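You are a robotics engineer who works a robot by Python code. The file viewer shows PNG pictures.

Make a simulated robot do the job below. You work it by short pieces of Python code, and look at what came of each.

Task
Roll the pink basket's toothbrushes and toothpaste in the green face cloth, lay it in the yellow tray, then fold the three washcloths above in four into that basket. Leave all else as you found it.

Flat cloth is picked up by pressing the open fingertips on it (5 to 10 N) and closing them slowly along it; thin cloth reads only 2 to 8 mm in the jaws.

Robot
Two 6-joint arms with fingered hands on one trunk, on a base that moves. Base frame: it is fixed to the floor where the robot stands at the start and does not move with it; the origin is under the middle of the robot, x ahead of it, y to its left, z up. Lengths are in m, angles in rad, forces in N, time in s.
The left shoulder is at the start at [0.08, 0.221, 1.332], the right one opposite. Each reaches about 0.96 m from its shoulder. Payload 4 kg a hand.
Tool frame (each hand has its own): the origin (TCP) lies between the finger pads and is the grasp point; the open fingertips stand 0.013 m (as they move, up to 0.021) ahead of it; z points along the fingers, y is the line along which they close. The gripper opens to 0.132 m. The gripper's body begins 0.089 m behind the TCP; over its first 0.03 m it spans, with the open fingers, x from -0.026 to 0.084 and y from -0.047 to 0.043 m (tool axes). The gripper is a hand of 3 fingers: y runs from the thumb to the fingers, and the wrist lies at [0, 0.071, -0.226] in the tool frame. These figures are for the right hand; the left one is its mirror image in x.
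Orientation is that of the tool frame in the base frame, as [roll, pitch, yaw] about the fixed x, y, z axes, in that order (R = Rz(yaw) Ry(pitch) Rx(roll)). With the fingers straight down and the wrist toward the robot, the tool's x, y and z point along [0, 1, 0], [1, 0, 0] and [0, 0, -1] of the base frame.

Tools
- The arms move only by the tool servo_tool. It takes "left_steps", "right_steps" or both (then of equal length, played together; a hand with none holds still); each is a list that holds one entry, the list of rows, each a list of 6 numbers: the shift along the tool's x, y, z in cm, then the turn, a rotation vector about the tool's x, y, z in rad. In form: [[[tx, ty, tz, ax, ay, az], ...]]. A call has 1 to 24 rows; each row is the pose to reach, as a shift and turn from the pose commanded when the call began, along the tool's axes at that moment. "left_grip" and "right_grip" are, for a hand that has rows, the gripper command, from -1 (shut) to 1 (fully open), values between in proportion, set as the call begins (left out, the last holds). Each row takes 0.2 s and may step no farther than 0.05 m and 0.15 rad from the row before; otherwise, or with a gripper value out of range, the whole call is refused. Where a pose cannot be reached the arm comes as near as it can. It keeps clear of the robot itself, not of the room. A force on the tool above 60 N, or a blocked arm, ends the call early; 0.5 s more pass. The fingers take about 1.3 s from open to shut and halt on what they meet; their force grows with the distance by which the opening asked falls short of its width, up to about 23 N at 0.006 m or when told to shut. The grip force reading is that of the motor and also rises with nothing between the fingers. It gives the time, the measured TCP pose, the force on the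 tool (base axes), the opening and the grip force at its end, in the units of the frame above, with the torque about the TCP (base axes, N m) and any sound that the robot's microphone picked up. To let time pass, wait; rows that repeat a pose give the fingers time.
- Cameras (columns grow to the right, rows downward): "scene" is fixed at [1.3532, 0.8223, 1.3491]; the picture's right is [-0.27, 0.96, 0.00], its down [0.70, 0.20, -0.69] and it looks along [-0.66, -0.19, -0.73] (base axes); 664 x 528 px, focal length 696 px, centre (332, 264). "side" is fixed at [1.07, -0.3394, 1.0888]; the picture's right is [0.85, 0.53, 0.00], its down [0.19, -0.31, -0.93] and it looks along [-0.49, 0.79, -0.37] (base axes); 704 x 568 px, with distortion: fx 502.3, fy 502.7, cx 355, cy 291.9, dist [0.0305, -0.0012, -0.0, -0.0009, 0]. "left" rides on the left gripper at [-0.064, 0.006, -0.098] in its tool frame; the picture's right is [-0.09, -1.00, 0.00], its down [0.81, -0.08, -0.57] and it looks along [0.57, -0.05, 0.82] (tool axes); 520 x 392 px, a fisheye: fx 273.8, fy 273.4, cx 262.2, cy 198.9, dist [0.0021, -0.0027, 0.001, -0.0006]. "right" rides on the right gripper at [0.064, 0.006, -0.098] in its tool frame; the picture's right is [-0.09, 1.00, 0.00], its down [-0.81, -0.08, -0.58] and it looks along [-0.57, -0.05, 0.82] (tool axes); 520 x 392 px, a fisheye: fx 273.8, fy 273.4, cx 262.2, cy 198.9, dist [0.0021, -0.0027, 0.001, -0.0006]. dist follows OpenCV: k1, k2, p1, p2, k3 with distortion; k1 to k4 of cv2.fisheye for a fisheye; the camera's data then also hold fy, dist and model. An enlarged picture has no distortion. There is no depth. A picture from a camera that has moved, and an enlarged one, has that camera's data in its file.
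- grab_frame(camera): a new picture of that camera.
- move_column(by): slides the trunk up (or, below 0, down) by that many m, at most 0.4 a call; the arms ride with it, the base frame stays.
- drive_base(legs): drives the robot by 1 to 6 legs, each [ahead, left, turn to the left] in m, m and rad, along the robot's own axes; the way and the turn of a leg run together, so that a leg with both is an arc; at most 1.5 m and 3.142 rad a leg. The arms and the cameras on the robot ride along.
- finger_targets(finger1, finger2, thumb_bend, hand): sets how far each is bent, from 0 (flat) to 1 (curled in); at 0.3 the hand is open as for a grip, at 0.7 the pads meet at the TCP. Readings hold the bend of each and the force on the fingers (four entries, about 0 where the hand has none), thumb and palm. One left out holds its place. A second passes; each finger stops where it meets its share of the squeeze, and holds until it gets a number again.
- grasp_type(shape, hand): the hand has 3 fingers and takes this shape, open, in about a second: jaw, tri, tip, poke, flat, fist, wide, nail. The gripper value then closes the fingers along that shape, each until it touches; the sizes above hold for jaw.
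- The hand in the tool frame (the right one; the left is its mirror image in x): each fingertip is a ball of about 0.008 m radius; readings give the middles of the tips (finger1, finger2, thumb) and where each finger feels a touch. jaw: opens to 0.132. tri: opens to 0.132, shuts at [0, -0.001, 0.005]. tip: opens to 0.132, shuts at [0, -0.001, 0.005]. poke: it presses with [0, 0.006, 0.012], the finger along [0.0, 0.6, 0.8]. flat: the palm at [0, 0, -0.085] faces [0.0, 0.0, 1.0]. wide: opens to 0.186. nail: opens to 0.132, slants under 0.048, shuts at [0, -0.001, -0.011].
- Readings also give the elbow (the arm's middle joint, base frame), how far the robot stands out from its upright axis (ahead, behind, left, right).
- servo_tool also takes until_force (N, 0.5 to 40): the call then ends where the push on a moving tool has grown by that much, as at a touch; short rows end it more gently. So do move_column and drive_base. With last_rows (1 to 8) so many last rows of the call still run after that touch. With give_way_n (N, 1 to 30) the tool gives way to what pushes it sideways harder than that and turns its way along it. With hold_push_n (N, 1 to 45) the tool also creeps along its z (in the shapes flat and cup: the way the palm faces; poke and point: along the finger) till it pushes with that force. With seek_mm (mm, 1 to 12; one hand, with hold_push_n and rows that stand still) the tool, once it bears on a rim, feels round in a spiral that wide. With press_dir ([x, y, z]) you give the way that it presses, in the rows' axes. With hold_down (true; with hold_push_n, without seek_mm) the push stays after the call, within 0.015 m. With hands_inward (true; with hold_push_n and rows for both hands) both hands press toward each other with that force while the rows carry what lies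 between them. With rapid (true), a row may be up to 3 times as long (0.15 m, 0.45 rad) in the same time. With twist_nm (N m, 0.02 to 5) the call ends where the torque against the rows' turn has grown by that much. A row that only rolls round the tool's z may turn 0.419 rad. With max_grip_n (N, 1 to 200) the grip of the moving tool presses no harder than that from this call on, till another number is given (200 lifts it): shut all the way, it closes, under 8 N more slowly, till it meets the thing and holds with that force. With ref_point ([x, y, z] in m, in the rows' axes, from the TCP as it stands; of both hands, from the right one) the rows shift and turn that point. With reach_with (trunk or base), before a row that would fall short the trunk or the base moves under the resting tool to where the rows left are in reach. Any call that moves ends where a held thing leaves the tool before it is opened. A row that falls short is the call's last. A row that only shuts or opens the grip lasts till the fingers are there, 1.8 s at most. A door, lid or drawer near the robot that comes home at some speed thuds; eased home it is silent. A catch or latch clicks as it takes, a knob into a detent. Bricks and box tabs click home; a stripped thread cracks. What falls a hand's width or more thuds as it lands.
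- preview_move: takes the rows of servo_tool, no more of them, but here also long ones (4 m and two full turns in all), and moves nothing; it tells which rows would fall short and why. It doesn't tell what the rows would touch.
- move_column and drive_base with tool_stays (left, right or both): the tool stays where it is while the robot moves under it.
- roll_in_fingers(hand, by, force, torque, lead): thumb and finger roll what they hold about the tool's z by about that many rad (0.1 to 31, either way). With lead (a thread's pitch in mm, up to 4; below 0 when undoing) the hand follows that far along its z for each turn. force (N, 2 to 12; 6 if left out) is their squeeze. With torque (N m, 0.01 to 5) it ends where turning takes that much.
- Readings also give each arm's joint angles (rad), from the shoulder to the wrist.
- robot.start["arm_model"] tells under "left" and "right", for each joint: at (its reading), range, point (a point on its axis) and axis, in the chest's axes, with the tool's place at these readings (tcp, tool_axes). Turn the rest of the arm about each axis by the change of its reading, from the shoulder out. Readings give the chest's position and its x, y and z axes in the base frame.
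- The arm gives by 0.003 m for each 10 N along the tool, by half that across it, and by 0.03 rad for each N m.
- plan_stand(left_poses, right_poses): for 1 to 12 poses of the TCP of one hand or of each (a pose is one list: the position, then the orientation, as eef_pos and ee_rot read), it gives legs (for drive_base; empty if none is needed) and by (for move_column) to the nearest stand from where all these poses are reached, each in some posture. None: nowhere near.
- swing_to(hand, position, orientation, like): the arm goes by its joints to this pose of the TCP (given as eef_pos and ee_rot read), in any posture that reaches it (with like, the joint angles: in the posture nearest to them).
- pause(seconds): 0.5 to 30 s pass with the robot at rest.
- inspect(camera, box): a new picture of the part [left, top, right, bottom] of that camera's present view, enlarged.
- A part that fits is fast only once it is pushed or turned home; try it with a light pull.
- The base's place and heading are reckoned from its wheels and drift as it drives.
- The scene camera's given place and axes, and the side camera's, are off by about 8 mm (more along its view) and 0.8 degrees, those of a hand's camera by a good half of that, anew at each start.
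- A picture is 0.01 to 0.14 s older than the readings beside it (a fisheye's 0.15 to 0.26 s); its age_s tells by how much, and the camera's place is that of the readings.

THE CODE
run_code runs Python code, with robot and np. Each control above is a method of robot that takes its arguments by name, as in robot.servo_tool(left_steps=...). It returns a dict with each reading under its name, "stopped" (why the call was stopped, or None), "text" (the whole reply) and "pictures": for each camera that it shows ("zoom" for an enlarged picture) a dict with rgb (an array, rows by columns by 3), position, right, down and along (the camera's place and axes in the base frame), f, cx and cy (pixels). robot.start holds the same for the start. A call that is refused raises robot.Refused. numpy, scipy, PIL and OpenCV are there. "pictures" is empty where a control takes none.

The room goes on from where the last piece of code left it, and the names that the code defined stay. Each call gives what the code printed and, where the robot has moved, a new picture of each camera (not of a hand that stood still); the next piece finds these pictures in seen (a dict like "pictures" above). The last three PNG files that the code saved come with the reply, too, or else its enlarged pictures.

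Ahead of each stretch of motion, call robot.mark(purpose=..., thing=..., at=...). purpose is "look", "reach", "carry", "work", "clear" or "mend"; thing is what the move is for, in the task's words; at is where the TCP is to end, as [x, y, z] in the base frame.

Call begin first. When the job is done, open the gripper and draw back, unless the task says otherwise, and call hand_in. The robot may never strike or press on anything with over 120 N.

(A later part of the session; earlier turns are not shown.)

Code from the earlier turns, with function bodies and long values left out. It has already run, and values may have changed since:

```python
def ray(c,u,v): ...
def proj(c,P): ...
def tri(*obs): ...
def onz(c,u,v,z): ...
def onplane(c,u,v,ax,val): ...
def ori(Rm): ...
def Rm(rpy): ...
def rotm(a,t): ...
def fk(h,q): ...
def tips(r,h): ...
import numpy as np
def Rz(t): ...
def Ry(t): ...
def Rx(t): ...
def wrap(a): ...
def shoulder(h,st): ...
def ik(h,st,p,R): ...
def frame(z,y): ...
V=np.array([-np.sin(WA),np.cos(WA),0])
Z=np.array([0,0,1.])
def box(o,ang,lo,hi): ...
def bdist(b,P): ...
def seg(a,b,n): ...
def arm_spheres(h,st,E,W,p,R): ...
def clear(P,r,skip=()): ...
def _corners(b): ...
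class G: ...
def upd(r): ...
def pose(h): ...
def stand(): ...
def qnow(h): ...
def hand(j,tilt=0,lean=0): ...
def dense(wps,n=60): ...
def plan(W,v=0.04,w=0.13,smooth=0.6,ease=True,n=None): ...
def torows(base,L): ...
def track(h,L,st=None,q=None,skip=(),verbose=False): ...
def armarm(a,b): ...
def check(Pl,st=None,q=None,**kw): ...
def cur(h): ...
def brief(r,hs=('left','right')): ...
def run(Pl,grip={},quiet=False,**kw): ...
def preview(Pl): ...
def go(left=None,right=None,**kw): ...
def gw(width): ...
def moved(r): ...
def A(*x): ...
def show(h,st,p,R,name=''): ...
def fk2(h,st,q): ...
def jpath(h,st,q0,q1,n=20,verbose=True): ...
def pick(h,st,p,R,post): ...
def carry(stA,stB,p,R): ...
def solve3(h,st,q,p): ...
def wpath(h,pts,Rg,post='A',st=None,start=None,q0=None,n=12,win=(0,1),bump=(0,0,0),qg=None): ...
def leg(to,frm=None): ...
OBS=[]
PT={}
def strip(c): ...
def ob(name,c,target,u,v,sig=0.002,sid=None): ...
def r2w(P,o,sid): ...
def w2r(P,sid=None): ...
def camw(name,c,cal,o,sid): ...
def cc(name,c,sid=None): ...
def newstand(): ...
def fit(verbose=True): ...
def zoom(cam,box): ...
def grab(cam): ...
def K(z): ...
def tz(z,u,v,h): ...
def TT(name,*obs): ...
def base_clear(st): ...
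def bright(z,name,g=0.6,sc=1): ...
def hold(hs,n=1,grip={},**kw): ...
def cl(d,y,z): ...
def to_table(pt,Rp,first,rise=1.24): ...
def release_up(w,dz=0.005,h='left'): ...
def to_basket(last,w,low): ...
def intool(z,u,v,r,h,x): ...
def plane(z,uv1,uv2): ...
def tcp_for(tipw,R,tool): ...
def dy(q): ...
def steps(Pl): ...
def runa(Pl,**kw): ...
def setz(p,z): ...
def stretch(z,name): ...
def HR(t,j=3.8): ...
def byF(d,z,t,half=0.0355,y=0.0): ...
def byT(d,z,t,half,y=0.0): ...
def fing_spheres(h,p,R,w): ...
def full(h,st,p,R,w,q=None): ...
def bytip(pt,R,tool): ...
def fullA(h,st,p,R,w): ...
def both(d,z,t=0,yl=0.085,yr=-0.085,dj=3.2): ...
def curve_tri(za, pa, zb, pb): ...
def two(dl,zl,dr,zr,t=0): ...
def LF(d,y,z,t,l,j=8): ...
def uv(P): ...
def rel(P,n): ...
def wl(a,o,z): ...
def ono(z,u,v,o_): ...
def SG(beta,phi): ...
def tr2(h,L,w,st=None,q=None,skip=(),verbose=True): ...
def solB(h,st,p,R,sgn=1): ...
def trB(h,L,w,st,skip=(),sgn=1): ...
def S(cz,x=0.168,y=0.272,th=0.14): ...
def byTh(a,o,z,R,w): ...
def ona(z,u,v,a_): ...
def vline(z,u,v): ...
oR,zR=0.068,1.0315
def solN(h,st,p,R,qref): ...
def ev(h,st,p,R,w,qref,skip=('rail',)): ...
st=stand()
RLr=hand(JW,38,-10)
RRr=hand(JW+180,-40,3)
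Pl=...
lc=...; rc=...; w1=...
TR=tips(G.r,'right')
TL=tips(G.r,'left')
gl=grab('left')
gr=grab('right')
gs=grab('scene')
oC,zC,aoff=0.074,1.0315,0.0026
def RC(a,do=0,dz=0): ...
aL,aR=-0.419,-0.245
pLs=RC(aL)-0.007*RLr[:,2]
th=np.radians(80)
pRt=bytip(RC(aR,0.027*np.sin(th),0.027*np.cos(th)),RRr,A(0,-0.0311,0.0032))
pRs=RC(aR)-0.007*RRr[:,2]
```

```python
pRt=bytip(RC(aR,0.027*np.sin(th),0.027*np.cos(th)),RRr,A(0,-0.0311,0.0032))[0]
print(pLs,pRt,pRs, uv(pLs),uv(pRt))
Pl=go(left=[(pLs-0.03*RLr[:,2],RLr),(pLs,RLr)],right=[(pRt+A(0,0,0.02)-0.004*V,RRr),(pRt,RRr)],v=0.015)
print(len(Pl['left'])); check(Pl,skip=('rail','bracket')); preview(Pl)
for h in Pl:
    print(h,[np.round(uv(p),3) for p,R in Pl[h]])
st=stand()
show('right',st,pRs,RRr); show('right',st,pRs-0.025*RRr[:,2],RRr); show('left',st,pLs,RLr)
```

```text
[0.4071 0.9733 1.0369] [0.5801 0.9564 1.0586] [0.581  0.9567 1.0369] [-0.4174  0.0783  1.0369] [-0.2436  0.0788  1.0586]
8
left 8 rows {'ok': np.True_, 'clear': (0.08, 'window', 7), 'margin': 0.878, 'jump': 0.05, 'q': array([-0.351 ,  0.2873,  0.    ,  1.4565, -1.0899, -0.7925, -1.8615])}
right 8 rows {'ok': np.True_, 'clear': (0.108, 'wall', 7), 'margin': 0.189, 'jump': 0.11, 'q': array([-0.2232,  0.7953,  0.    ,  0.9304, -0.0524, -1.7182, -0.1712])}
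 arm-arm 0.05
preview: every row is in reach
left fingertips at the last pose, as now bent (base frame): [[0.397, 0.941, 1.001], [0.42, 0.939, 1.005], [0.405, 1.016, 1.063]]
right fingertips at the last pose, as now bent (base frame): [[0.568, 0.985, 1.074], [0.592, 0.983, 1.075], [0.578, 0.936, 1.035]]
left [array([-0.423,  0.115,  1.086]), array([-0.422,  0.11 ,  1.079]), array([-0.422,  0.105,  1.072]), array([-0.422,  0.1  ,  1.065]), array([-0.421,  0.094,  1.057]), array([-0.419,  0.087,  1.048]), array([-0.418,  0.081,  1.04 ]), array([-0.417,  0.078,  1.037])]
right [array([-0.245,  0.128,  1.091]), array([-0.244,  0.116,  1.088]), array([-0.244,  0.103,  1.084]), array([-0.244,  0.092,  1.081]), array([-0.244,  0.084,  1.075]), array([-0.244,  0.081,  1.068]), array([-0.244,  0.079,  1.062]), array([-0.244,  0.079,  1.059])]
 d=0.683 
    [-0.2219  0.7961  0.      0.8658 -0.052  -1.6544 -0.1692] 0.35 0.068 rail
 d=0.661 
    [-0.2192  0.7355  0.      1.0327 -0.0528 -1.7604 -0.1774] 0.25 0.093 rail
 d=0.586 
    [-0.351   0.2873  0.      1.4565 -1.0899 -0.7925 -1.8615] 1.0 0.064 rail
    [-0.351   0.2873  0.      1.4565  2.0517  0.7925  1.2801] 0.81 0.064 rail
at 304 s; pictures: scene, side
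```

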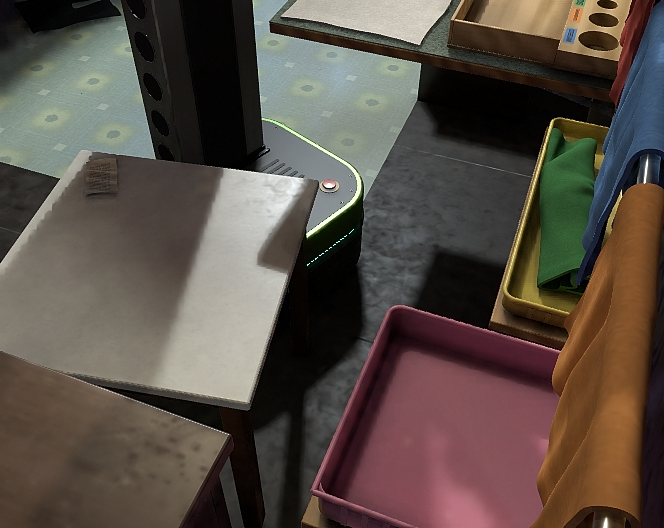

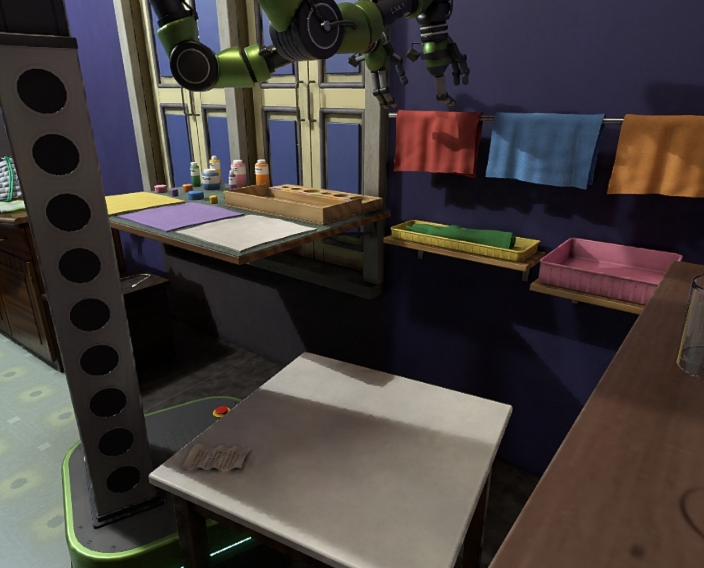

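```python
robot.mark(purpose='reach',thing='red washcloth',at=[float(x) for x in pLs])
run(Pl,grip={'left':gw(0.045)})
print(np.round([uv(t) for t in tips(G.r,'left')],4)); print(np.round([uv(t) for t in tips(G.r,'right')],4))
zs=zoom('side',(360,50,520,190)); bright(zs,'b_side.png',0.7,1)
bright(grab('left'),'b_left.png',0.7,2); bright(grab('right'),'b_right.png',0.7,2)
```

```text
left miss [ 0.0002  0.0014 -0.    ] 0.004
  right miss [-0.0009  0.0005 -0.0016] 0.003
t 307.1 stopped: None chest [0.1648, 0.2826, 1.4966]
  left [0.4073, 0.9747, 1.0369] F [0.0, -0.2, -0.2] w 0.0452 g 0.0 q [-0.349, 0.288, 0.0, 1.461, -1.087, -0.792, -1.868]
  right [0.5792, 0.9569, 1.057] F [-0.6, 0.3, 0.1] w 0.0455 g 0.1 q [-0.225, 0.792, 0.0, 0.939, -0.052, -1.717, -0.173]
  | left joints allow a turn about the tool's z of: [0.524, -5.411]
  | right joints allow a turn about the tool's z of: [3.142, -2.618]
  | stops so far: 1
[[-0.4258  0.0977  1.0127]
 [-0.401   0.0976  1.0168]
 [-0.4198  0.0503  1.0528]]
[[-0.2577  0.0519  1.0722]
 [-0.2336  0.0517  1.074 ]
 [-0.2432  0.1002  1.0345]]
at 307 s; pictures: scene, right, left, side, b_side.png, b_left.png, b_right.png
```

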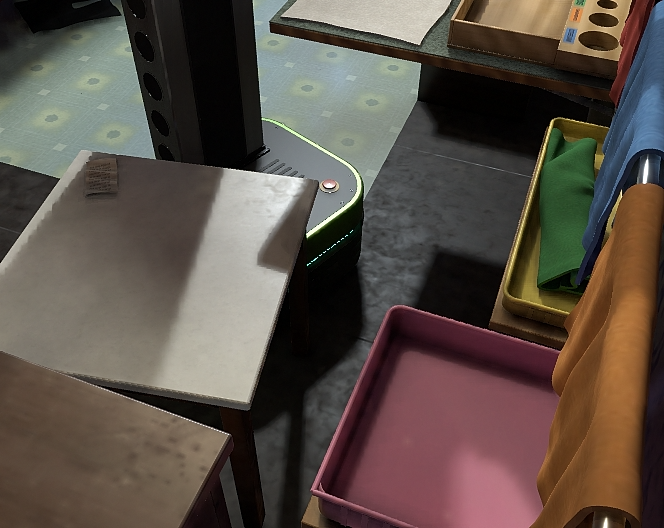

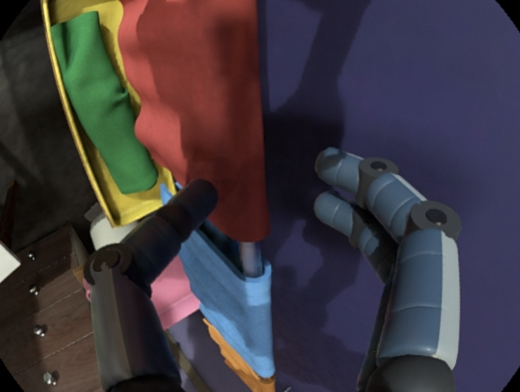

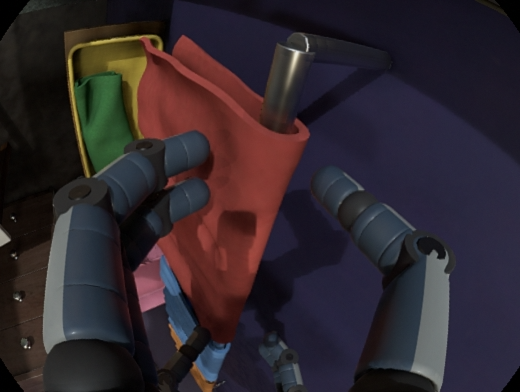

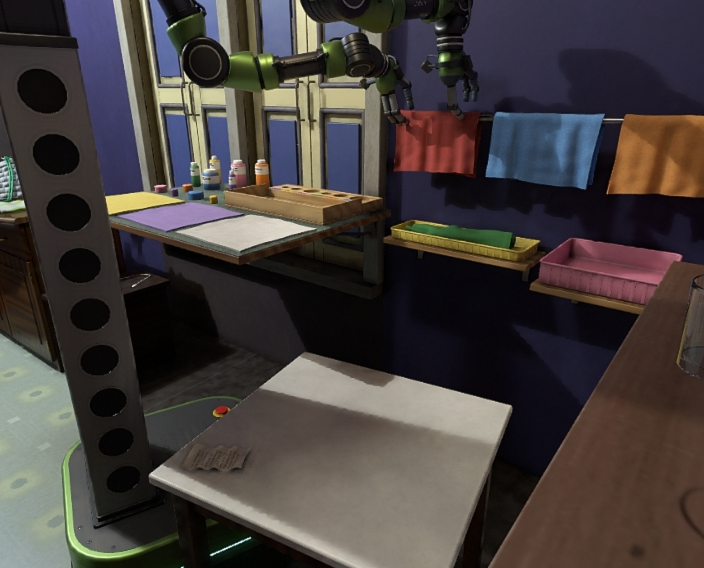

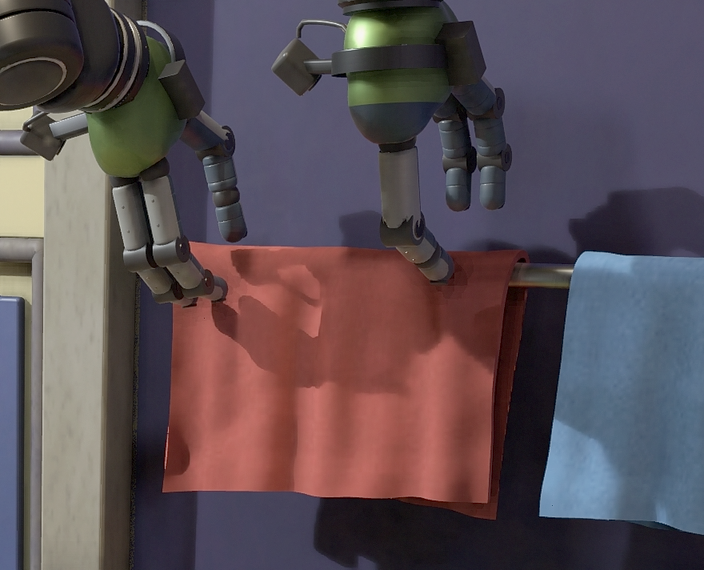

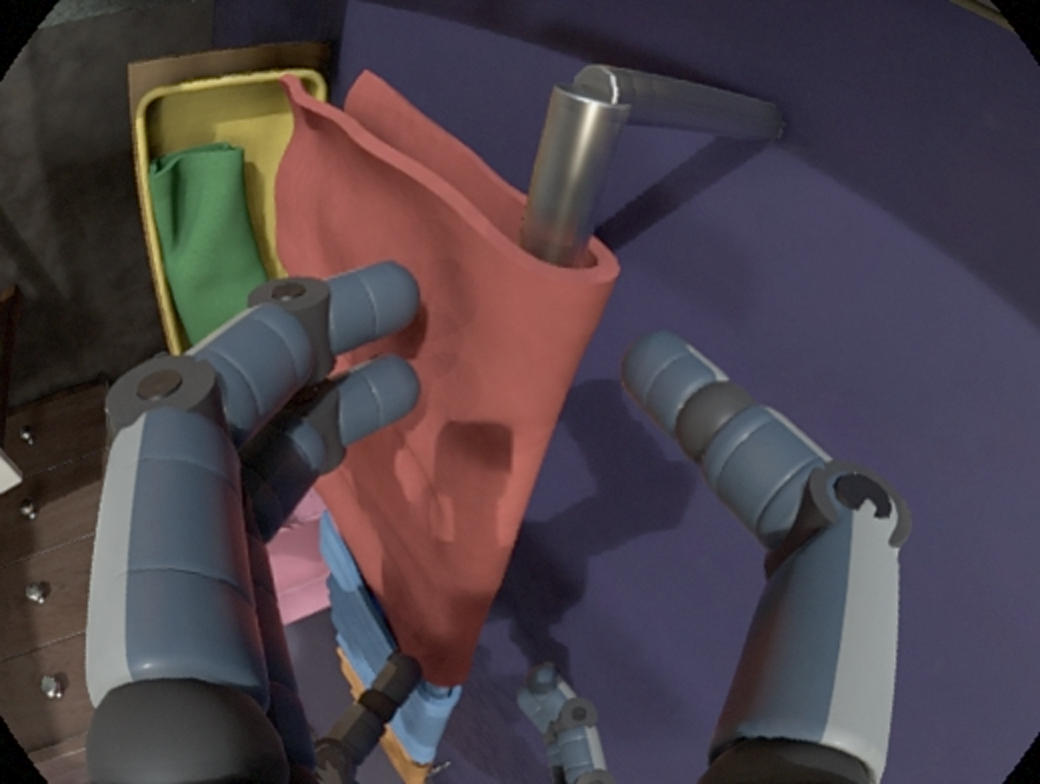

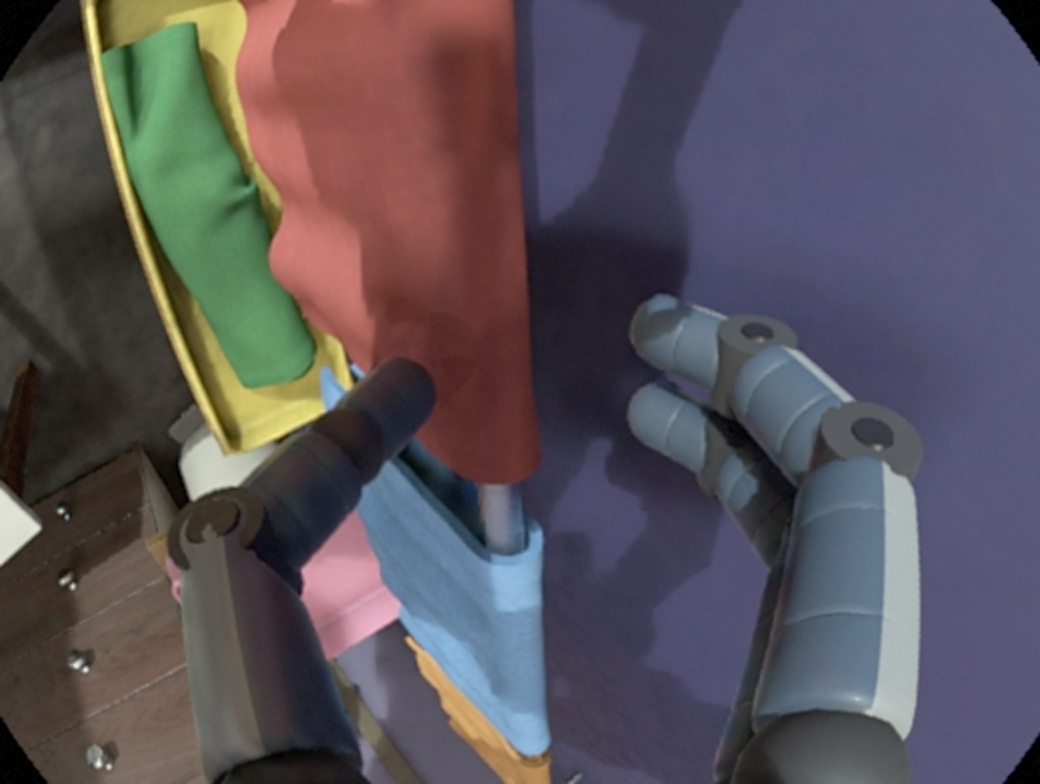

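```python
p0,R0=cur('right')
robot.mark(purpose='work',thing='red washcloth',at=[float(x) for x in p0+0.007*V+A(0,0,-0.015)])
Pl={'right':[(p0+V*0.002*(i+1),R0) for i in range(7)]}
run(Pl,until_force=1.5)
print(np.round([uv(t) for t in tips(G.r,'right')],4), G.r['right_finger forces'])
print(G.r['text'][-600:])
```

```text
right miss [-0.0014 -0.002  -0.0013] 0.004
t 309.1 stopped: stopped in row 7 (right hand): the force on the tool changed by as much as was asked; the commanded pose now lies on the row's line, as far along as the tool got chest [0.1647, 0.2824, 1.4966]
  right [0.58, 0.9684, 1.0573] F [0.7, -1.0, 0.1] w 0.0459 g 0.1 q [-0.229, 0.84, 0.0, 0.855, -0.052, -1.681, -0.168]
  | right joints allow a turn about the tool's z of: [3.142, -2.618]
  | stops so far: 1
  | stopped in row 7 (right hand): the force on the tool changed by as much as was asked; the commanded pose now lies on the row's line, as far along as the tool got
[[-0.258   0.0403  1.0725]
 [-0.234   0.0401  1.0743]
 [-0.2436  0.0893  1.0334]] [0.0, 0.0, 0.1, 0.0, 0.1, 0.0]
nt angles: [-0.229, 0.84, 0.0, 0.855, -0.052, -1.681, -0.168]
right_elbow: [0.4722, 0.5408, 1.2747]
right joints allow a turn about the tool's z of: [3.142, -2.618]
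trunk travel left (down, up): [-0.749, 0.091]
robot x, y, heading: [0.1662, 0.2805, 1.09]
stands out: [0.848, 0.29, 0.313, 0.307]
chest position: [0.1647, 0.2824, 1.4966]
chest axes: [[0.4634, 0.8861, -0.0032], [-0.8861, 0.4634, 0.0], [0.0015, 0.0029, 1.0]]
stops so far: 1
stopped in row 7 (right hand): the force on the tool changed by as much as was asked; the commanded pose now lies on the row's line, as far along as the tool got
at 309 s; pictures: scene, right, side
```

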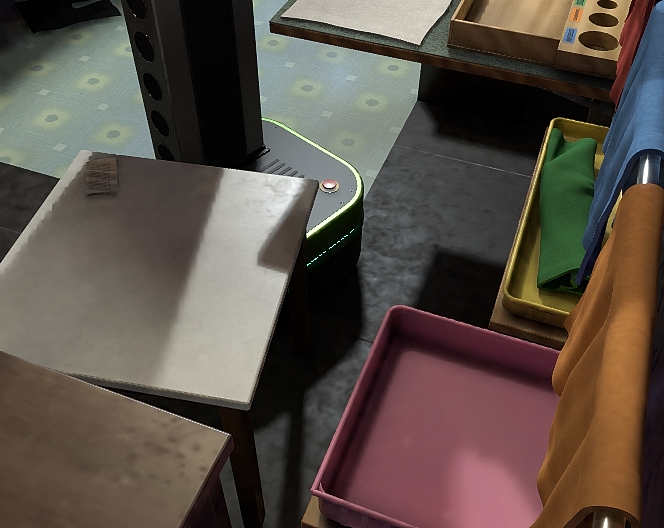

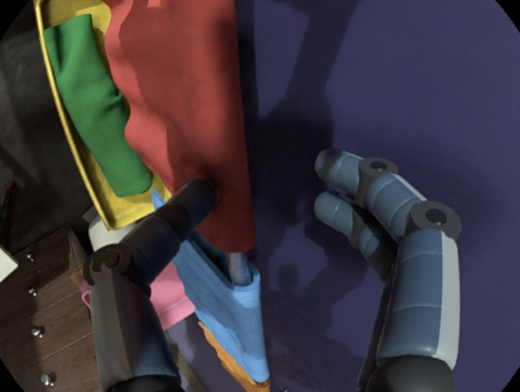

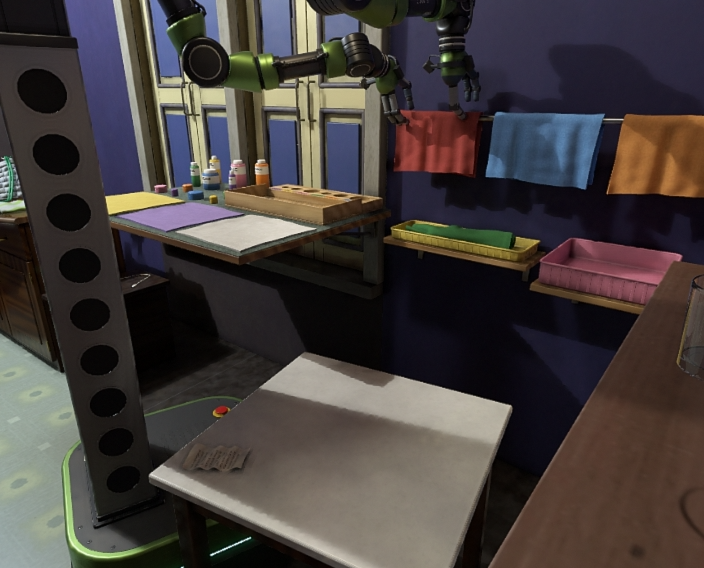

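```python
zs=zoom('side',(410,80,510,190)); bright(zs,'b_side.png',0.7,1)
zr=zoom('right',(150,130,330,310)); bright(zr,'b_right.png',0.55,1.5)
for o_ in (0.070,0.074): print(o_, proj(zr,wl(-0.19,o_,1.0315)), proj(zr,wl(-0.2,o_,1.0315)))
print(proj(zr,tips(G.r,'right')[2]))
print(G.r['text'])
```

```text
0.07 [263.4847 319.6794] [258.414  289.0216]
0.074 [249.468  328.5911] [243.797  297.8952]
[144.4796 169.3683]
time_s: 309.1
left_eef_pos: [0.4073, 0.9747, 1.037]
left_ee_rot: [-2.477, -0.172, -0.097]
left_ft_force: [-0.1, 0.4, 0.2]
left_ft_torque: [-0.02, 0.0, 0.02]
left_width: 0.0452
left_grip_force: 0.0
left_shape: jaw
left_bend: [0.56, 0.57, 0.56]
left_finger forces: [0.0, 0.0, 0.0, 0.0, 0.1, 0.0]
left_fingertips: [[-0.0124, 0.0302, 0.0048], [0.0127, 0.0302, 0.0051], [0.0002, -0.0309, 0.0037]]
left_joint angles: [-0.349, 0.29, 0.0, 1.459, -1.087, -0.792, -1.868]
left_elbow: [0.1117, 0.5464, 1.1458]
right_eef_pos: [0.58, 0.9684, 1.0573]
right_ee_rot: [2.442, 0.052, 3.051]
right_ft_force: [0.7, -1.0, 0.1]
right_ft_torque: [-0.05, -0.02, 0.0]
right_width: 0.0459
right_grip_force: 0.1
right_shape: jaw
right_bend: [0.56, 0.56, 0.56]
right_finger forces: [0.0, 0.0, 0.1, 0.0, 0.1, 0.0]
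right_fingertips: [[0.0123, 0.0306, 0.005], [-0.0118, 0.031, 0.0047], [0.0001, -0.0325, 0.0039]]
right_joint angles: [-0.229, 0.84, 0.0, 0.855, -0.052, -1.681, -0.168]
right_elbow: [0.4722, 0.5408, 1.2747]
right joints allow a turn about the tool's z of: [3.142, -2.618]
trunk travel left (down, up): [-0.749, 0.091]
robot x, y, heading: [0.1662, 0.2805, 1.09]
stands out: [0.848, 0.29, 0.313, 0.307]
chest position: [0.1647, 0.2824, 1.4966]
chest axes: [[0.4634, 0.8861, -0.0032], [-0.8861, 0.4634, 0.0], [0.0015, 0.0029, 1.0]]
stops so far: 1
stopped in row 7 (right hand): the force on the tool changed by as much as was asked; the commanded pose now lies on the row's line, as far along as the tool got
at 309 s; pictures: b_side.png, b_right.png
```

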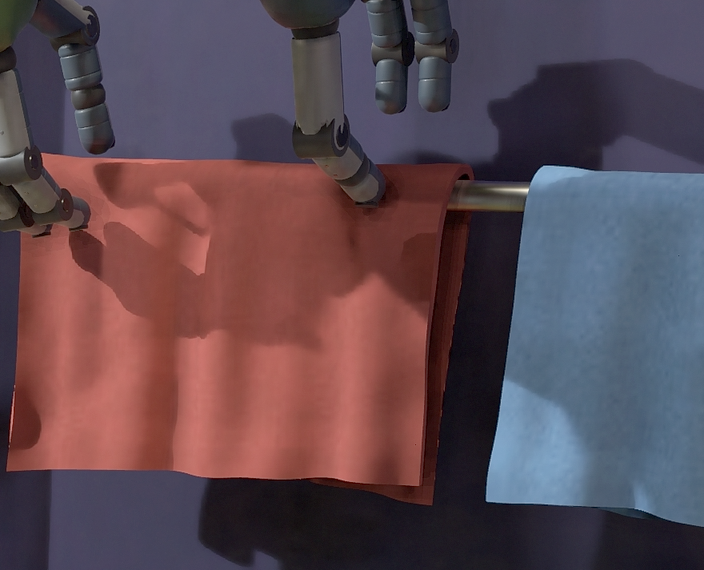

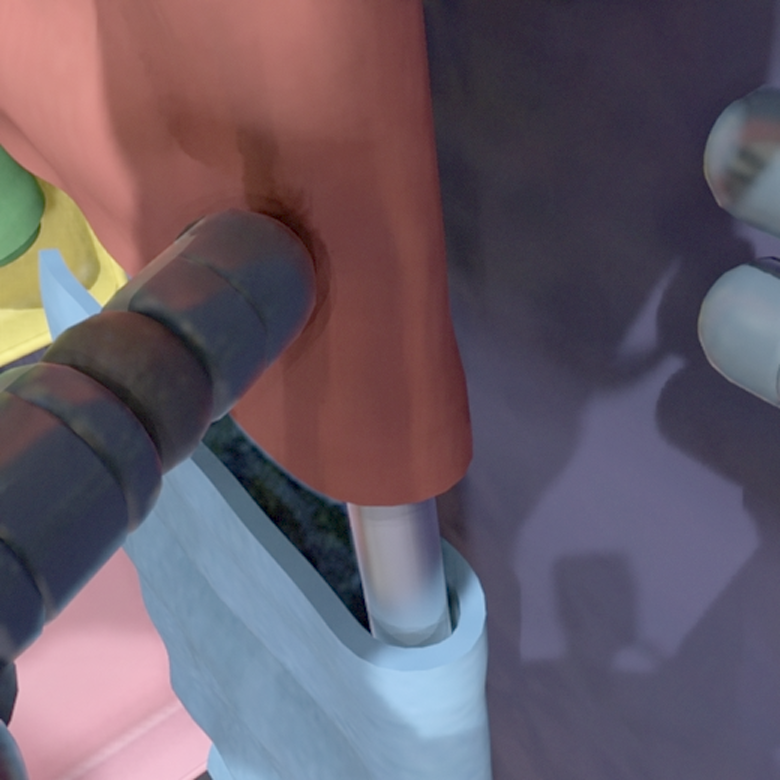

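```python
G.cmd={}
p0,R0=pose('right')
rho=0.0165; t0=np.radians(84)
L=[]
for t in np.radians([90,99,108,117,125,130]):
    do=rho*np.sin(t)-0.0172*np.sin(t0); dz=rho*np.cos(t)-0.0172*np.cos(t0)
    L.append((p0-V*do+Z*dz,R0))
run({'right':L})
print(np.round([uv(t) for t in tips(G.r,'right')],4), G.r['right_fingertips'])
zs=zoom('side',(380,80,520,190)); bright(zs,'b_side.png',0.7,1)
zr=zoom('right',(150,130,330,310)); bright(zr,'b_right.png',0.55,1.5)
```

```text
right miss [-0.0013 -0.0026  0.0005] 0.0
t 310.9 stopped: None chest [0.1649, 0.2821, 1.4966]
  right [0.5791, 0.9702, 1.0454] F [-0.3, -3.6, -2.1] w 0.0462 g 0.1 q [-0.229, 0.859, 0.0, 0.778, -0.052, -1.625, -0.164]
  | right joints allow a turn about the tool's z of: [3.142, -2.618]
  | stops so far: 1
[[-0.2591  0.0386  1.0606]
 [-0.235   0.0384  1.0624]
 [-0.244   0.0873  1.0203]] [[0.0123, 0.0306, 0.005], [-0.0118, 0.031, 0.0047], [-0.0005, -0.0331, 0.005]]
at 311 s; pictures: scene, right, side, b_side.png, b_right.png
```

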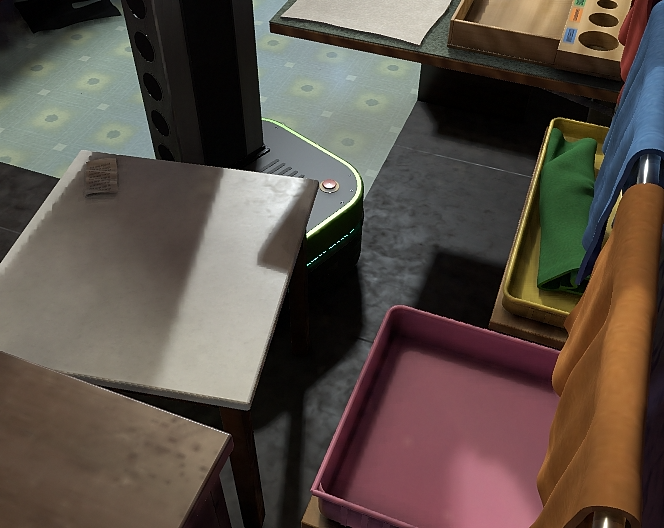

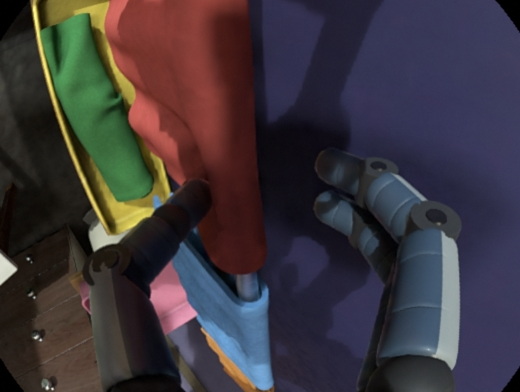

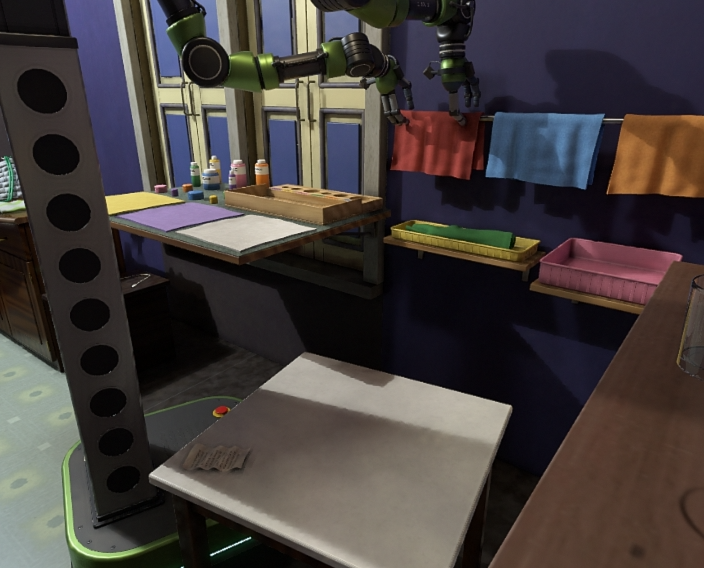

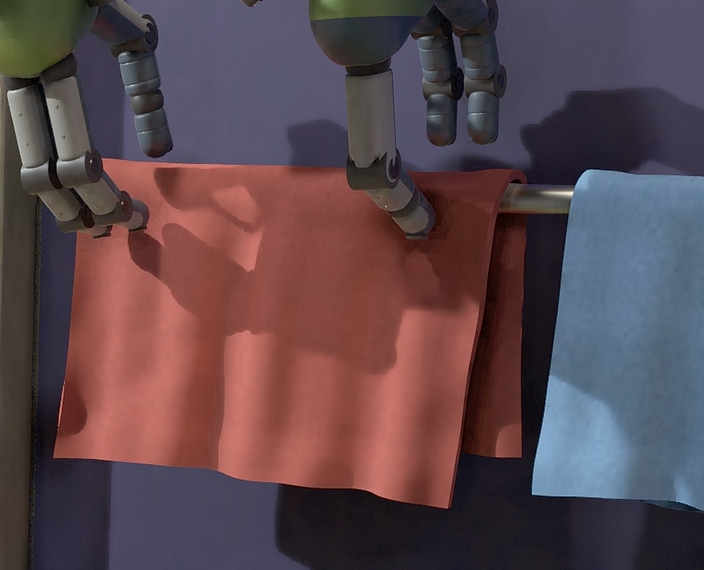

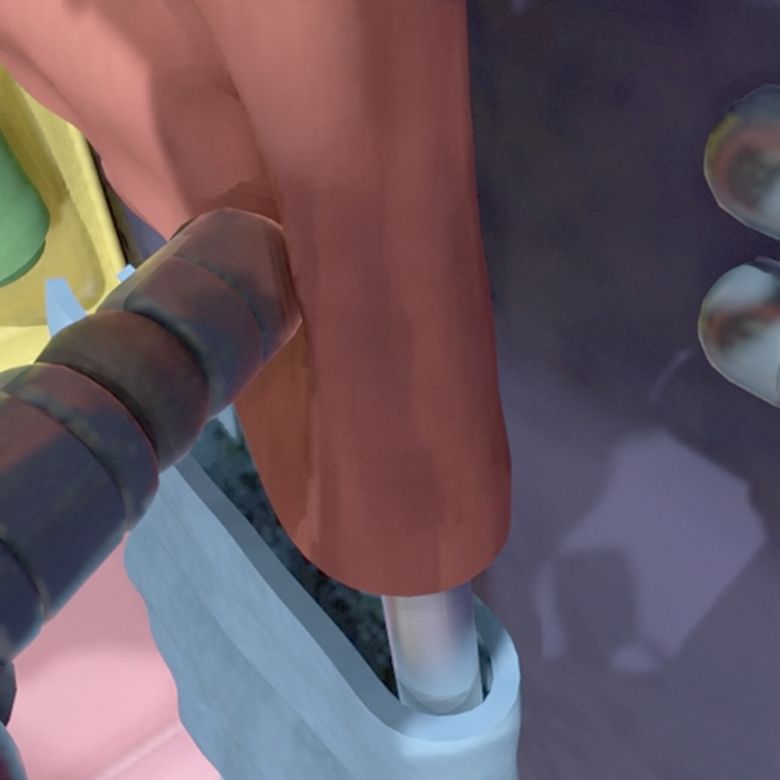

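```python
zl=zoom('left',(110,10,230,110)); bright(zl,'c_left.png',0.6,1.5)
zr=zoom('right',(80,0,260,260)); bright(zr,'c_right.png',0.55,1.5)
zc=zoom('scene',(564,0,664,140)); bright(zc,'c_scene.png',0.6,1.2)
print(zl['rgb'].shape,zr['rgb'].shape,zc['rgb'].shape)
for nm,(u,v) in dict(FL=(54,458),FR=(450,508),BR=(521,457),TR=(524,178),TL=(78,160)).items():
    print(nm,[ (o_,np.round(uv(ono(zs,u,v,o_)),3)[[0,2]]) for o_ in (0.05,0.06,0.07,0.08,0.09)])
```

```text
(520, 520, 3) (520, 520, 3) (528, 664, 3)
FL [(0.05, array([-1.216,  0.878])), (0.06, array([-1.211,  0.88 ])), (0.07, array([-1.205,  0.882])), (0.08, array([-1.2  ,  0.883])), (0.09, array([-1.194,  0.885]))]
FR [(0.05, array([-0.964,  0.874])), (0.06, array([-0.961,  0.876])), (0.07, array([-0.957,  0.877])), (0.08, array([-0.953,  0.879])), (0.09, array([-0.95,  0.88]))]
BR [(0.05, array([-0.927,  0.904])), (0.06, array([-0.924,  0.905])), (0.07, array([-0.92 ,  0.906])), (0.08, array([-0.917,  0.908])), (0.09, array([-0.914,  0.909]))]
TR [(0.05, array([-0.94,  1.04])), (0.06, array([-0.936,  1.041])), (0.07, array([-0.932,  1.041])), (0.08, array([-0.929,  1.041])), (0.09, array([-0.926,  1.042]))]
TL [(0.05, array([-1.206,  1.044])), (0.06, array([-1.2  ,  1.044])), (0.07, array([-1.195,  1.044])), (0.08, array([-1.189,  1.045])), (0.09, array([-1.184,  1.045]))]
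at 311 s; pictures: c_left.png, c_right.png, c_scene.png
```

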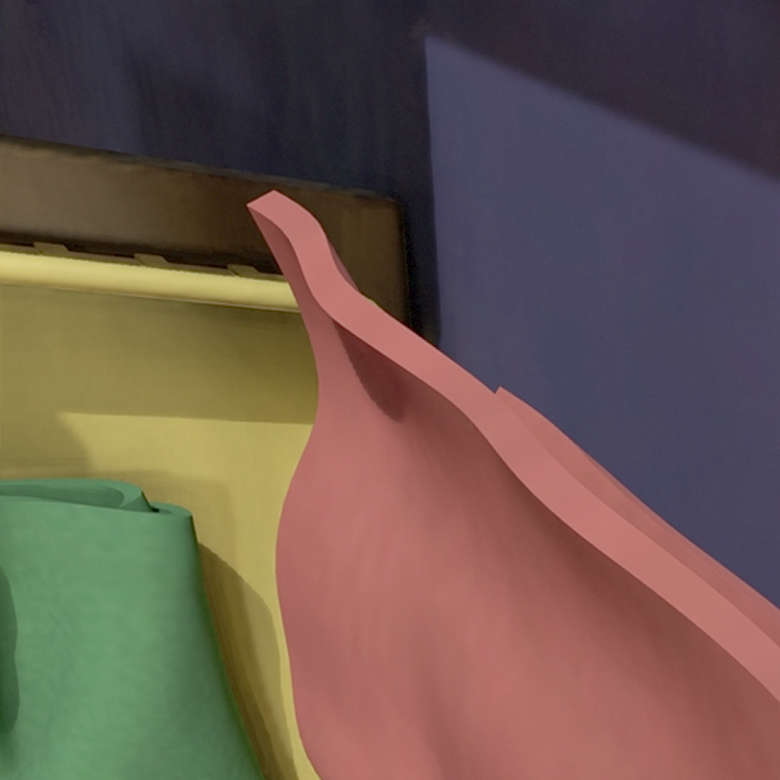

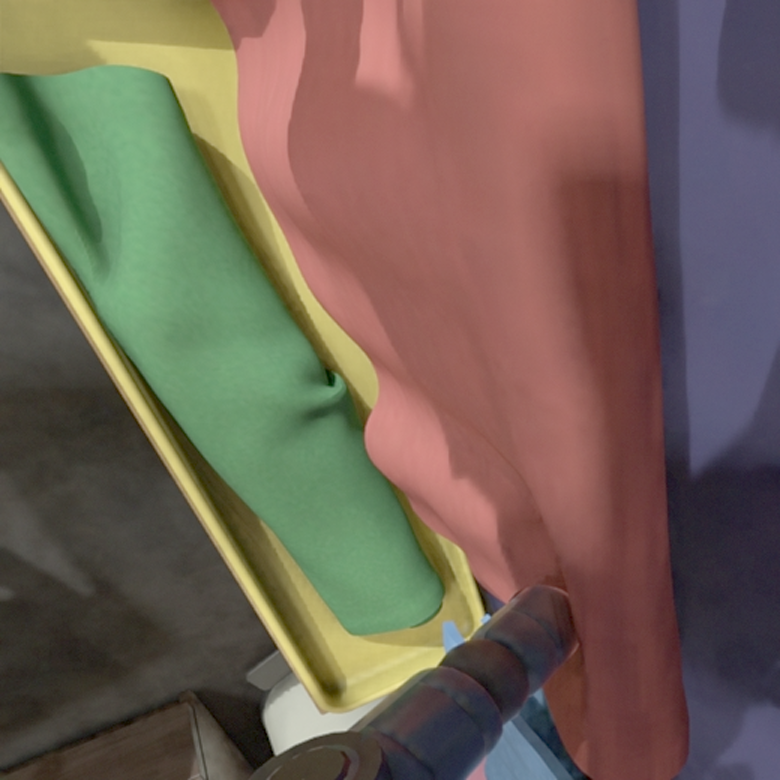

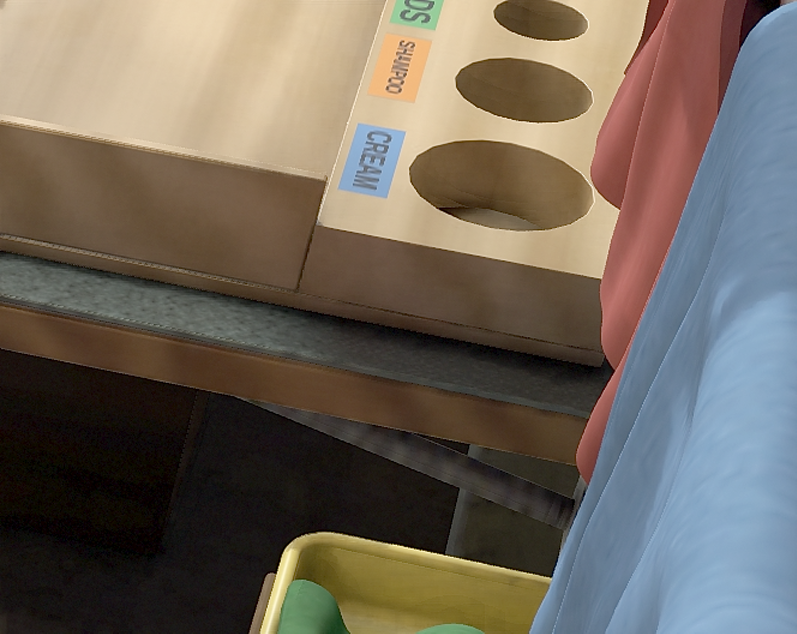

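```python
for nm,(u,v) in dict(FL=(54,458),FR=(450,508),BR=(521,457),TR=(524,178),TL=(78,160)).items():
    print(nm,[ (o_,np.round(ono(zs,u,v,o_),3)[[0,2]].tolist()) for o_ in (0.05,0.06,0.07,0.08,0.09)])
print('left cam')
for nm,(u,v) in dict(FL=(262/1.5,198/1.5),BL=(505/1.5,400/1.5)).items():
    print(nm,[ (h_,np.round(uv(tz(zl,u,v,h_)),3)[:2].tolist()) for h_ in (0.87,0.88,0.89,0.90,0.91)])
TT('FL',(zs,54,458),(zl,250/1.5,205/1.5))
zs2=zoom('side',(380,140,430,190)); bright(zs2,'c_s2.png',0.6,1)
zs3=zoom('side',(450,135,505,190)); bright(zs3,'c_s3.png',0.6,1)
bright(grab('left'),'b_left.png',0.7,2)
```

```text
FL [(0.05, [-0.483, 0.878]), (0.06, [-0.476, 0.88]), (0.07, [-0.47, 0.882]), (0.08, [-0.463, 0.883]), (0.09, [-0.456, 0.885])]
FR [(0.05, [-0.23, 0.874]), (0.06, [-0.225, 0.876]), (0.07, [-0.22, 0.877]), (0.08, [-0.216, 0.879]), (0.09, [-0.211, 0.88])]
BR [(0.05, [-0.192, 0.904]), (0.06, [-0.188, 0.905]), (0.07, [-0.184, 0.906]), (0.08, [-0.179, 0.908]), (0.09, [-0.175, 0.909])]
TR [(0.05, [-0.205, 1.04]), (0.06, [-0.2, 1.041]), (0.07, [-0.196, 1.041]), (0.08, [-0.191, 1.041]), (0.09, [-0.187, 1.042])]
TL [(0.05, [-0.472, 1.044]), (0.06, [-0.466, 1.044]), (0.07, [-0.459, 1.044]), (0.08, [-0.453, 1.045]), (0.09, [-0.446, 1.045])]
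left cam
FL [(0.87, [-0.457, 0.086]), (0.88, [-0.459, 0.089]), (0.89, [-0.46, 0.091]), (0.9, [-0.462, 0.094]), (0.91, [-0.464, 0.096])]
BL [(0.87, [-0.434, 0.051]), (0.88, [-0.437, 0.055]), (0.89, [-0.439, 0.059]), (0.9, [-0.442, 0.063]), (0.91, [-0.444, 0.067])]
FL [0.3659 0.9649 0.8844] 0.0014
at 311 s; pictures: c_s2.png, c_s3.png, b_left.png
```

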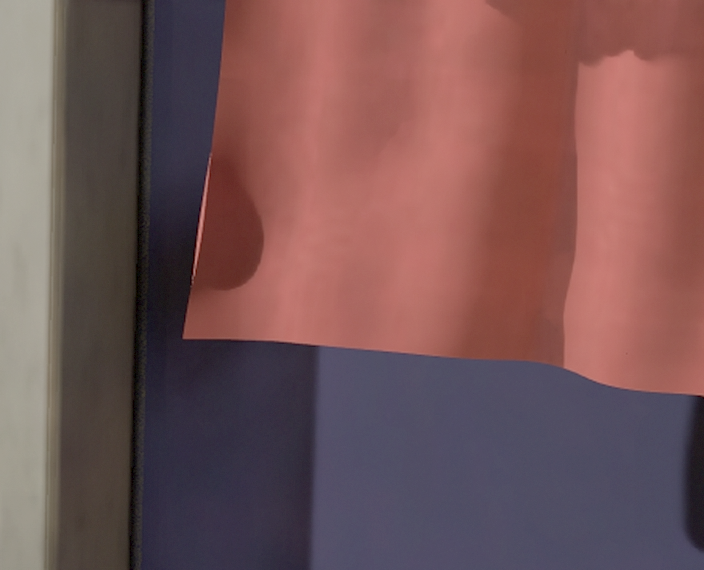

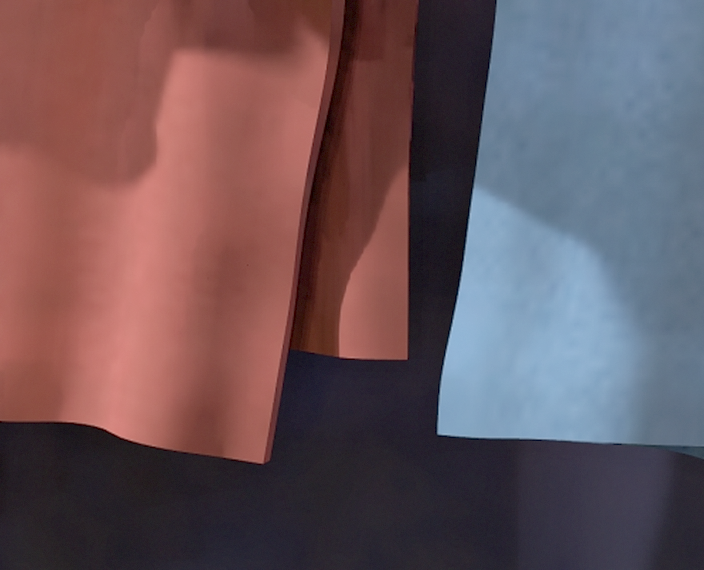

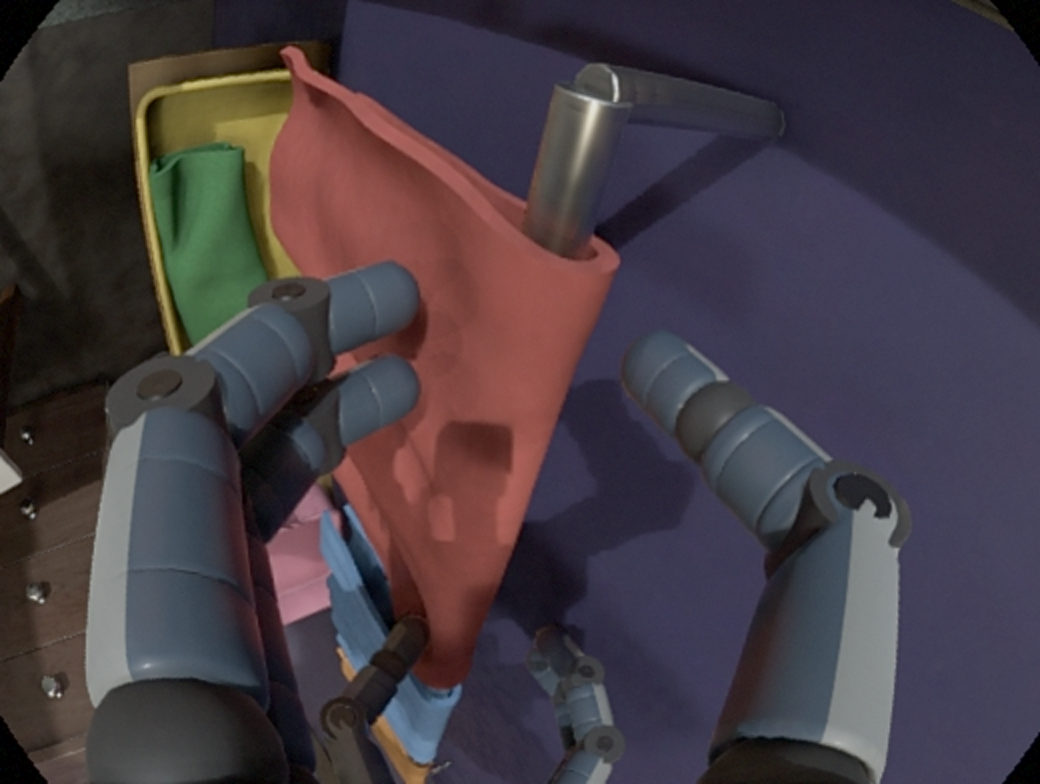

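```python
pc,R0=cur('right')
L=[]
t0=np.radians(119)
for t,rho in zip(np.radians([112,104,96]),(0.0158,0.0162,0.0166)):
    do=rho*np.sin(t)-0.0152*np.sin(t0); dz=rho*np.cos(t)-0.0152*np.cos(t0)
    L.append((pc-V*do+Z*dz,R0))
CR=wl(aR+aoff,0.0714,1.029); CL=wl(aL+aoff,0.073,1.030)
pRs=CR-0.0065*RRr[:,2]+A(0.001,0,0.001); pLs=CL-0.0065*RLr[:,2]
pe=L[-1][0]
L+=[(pe-V*0.006,R0),(0.5*(pe-V*0.006)+0.5*pRs-V*0.001,R0),(pRs,RRr)]
pl0,Rl0=pose('left')
LL=[(pl0+(pLs-pl0)*(i+1)/6,RLr) for i in range(6)]
print([np.round(uv(p),4).tolist() for p,R in L], uv(pLs))
robot.mark(purpose='reach',thing='red washcloth',at=[float(x) for x in pRs])
run({'left':LL,'right':L})
print(np.round([uv(t) for t in tips(G.r,'left')],4)); print(np.round([uv(t) for t in tips(G.r,'right')],4))
zs=zoom('side',(380,80,520,190)); bright(zs,'b_side.png',0.7,1)
bright(grab('left'),'b_left.png',0.7,2); bright(grab('right'),'b_right.png',0.7,2)
```

```text
[[-0.2448, 0.0638, 1.0463], [-0.2448, 0.0649, 1.0483], [-0.2448, 0.0657, 1.0505], [-0.2448, 0.0717, 1.0505], [-0.2432, 0.0746, 1.0428], [-0.2417, 0.0755, 1.035]] [-0.4173  0.077   1.035 ]
  left miss [-0.0006  0.0007  0.0003] 0.004
  right miss [-0.0006 -0.001   0.0002] 0.004
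t 313.1 stopped: None chest [0.1648, 0.2826, 1.4966]
  left [0.4067, 0.9753, 1.0353] F [0.2, 0.8, -0.1] w 0.0452 g 0.1 q [-0.347, 0.29, 0.0, 1.456, -1.091, -0.789, -1.862]
  right [0.5817, 0.9586, 1.0352] F [0.2, -0.1, 0.1] w 0.0453 g 0.0 q [-0.22, 0.803, 0.0, 0.855, -0.051, -1.644, -0.173]
  | left joints allow a turn about the tool's z of: [0.524, -5.411]
  | right joints allow a turn about the tool's z of: [3.142, -2.618]
  | stops so far: 1
[[-0.4264  0.0972  1.0111]
 [-0.4016  0.097   1.0152]
 [-0.4205  0.0498  1.0512]]
[[-0.2553  0.0499  1.0505]
 [-0.2312  0.0498  1.0522]
 [-0.2417  0.098   1.0119]]
at 314 s; pictures: scene, right, side, b_side.png, b_left.png, b_right.png
```

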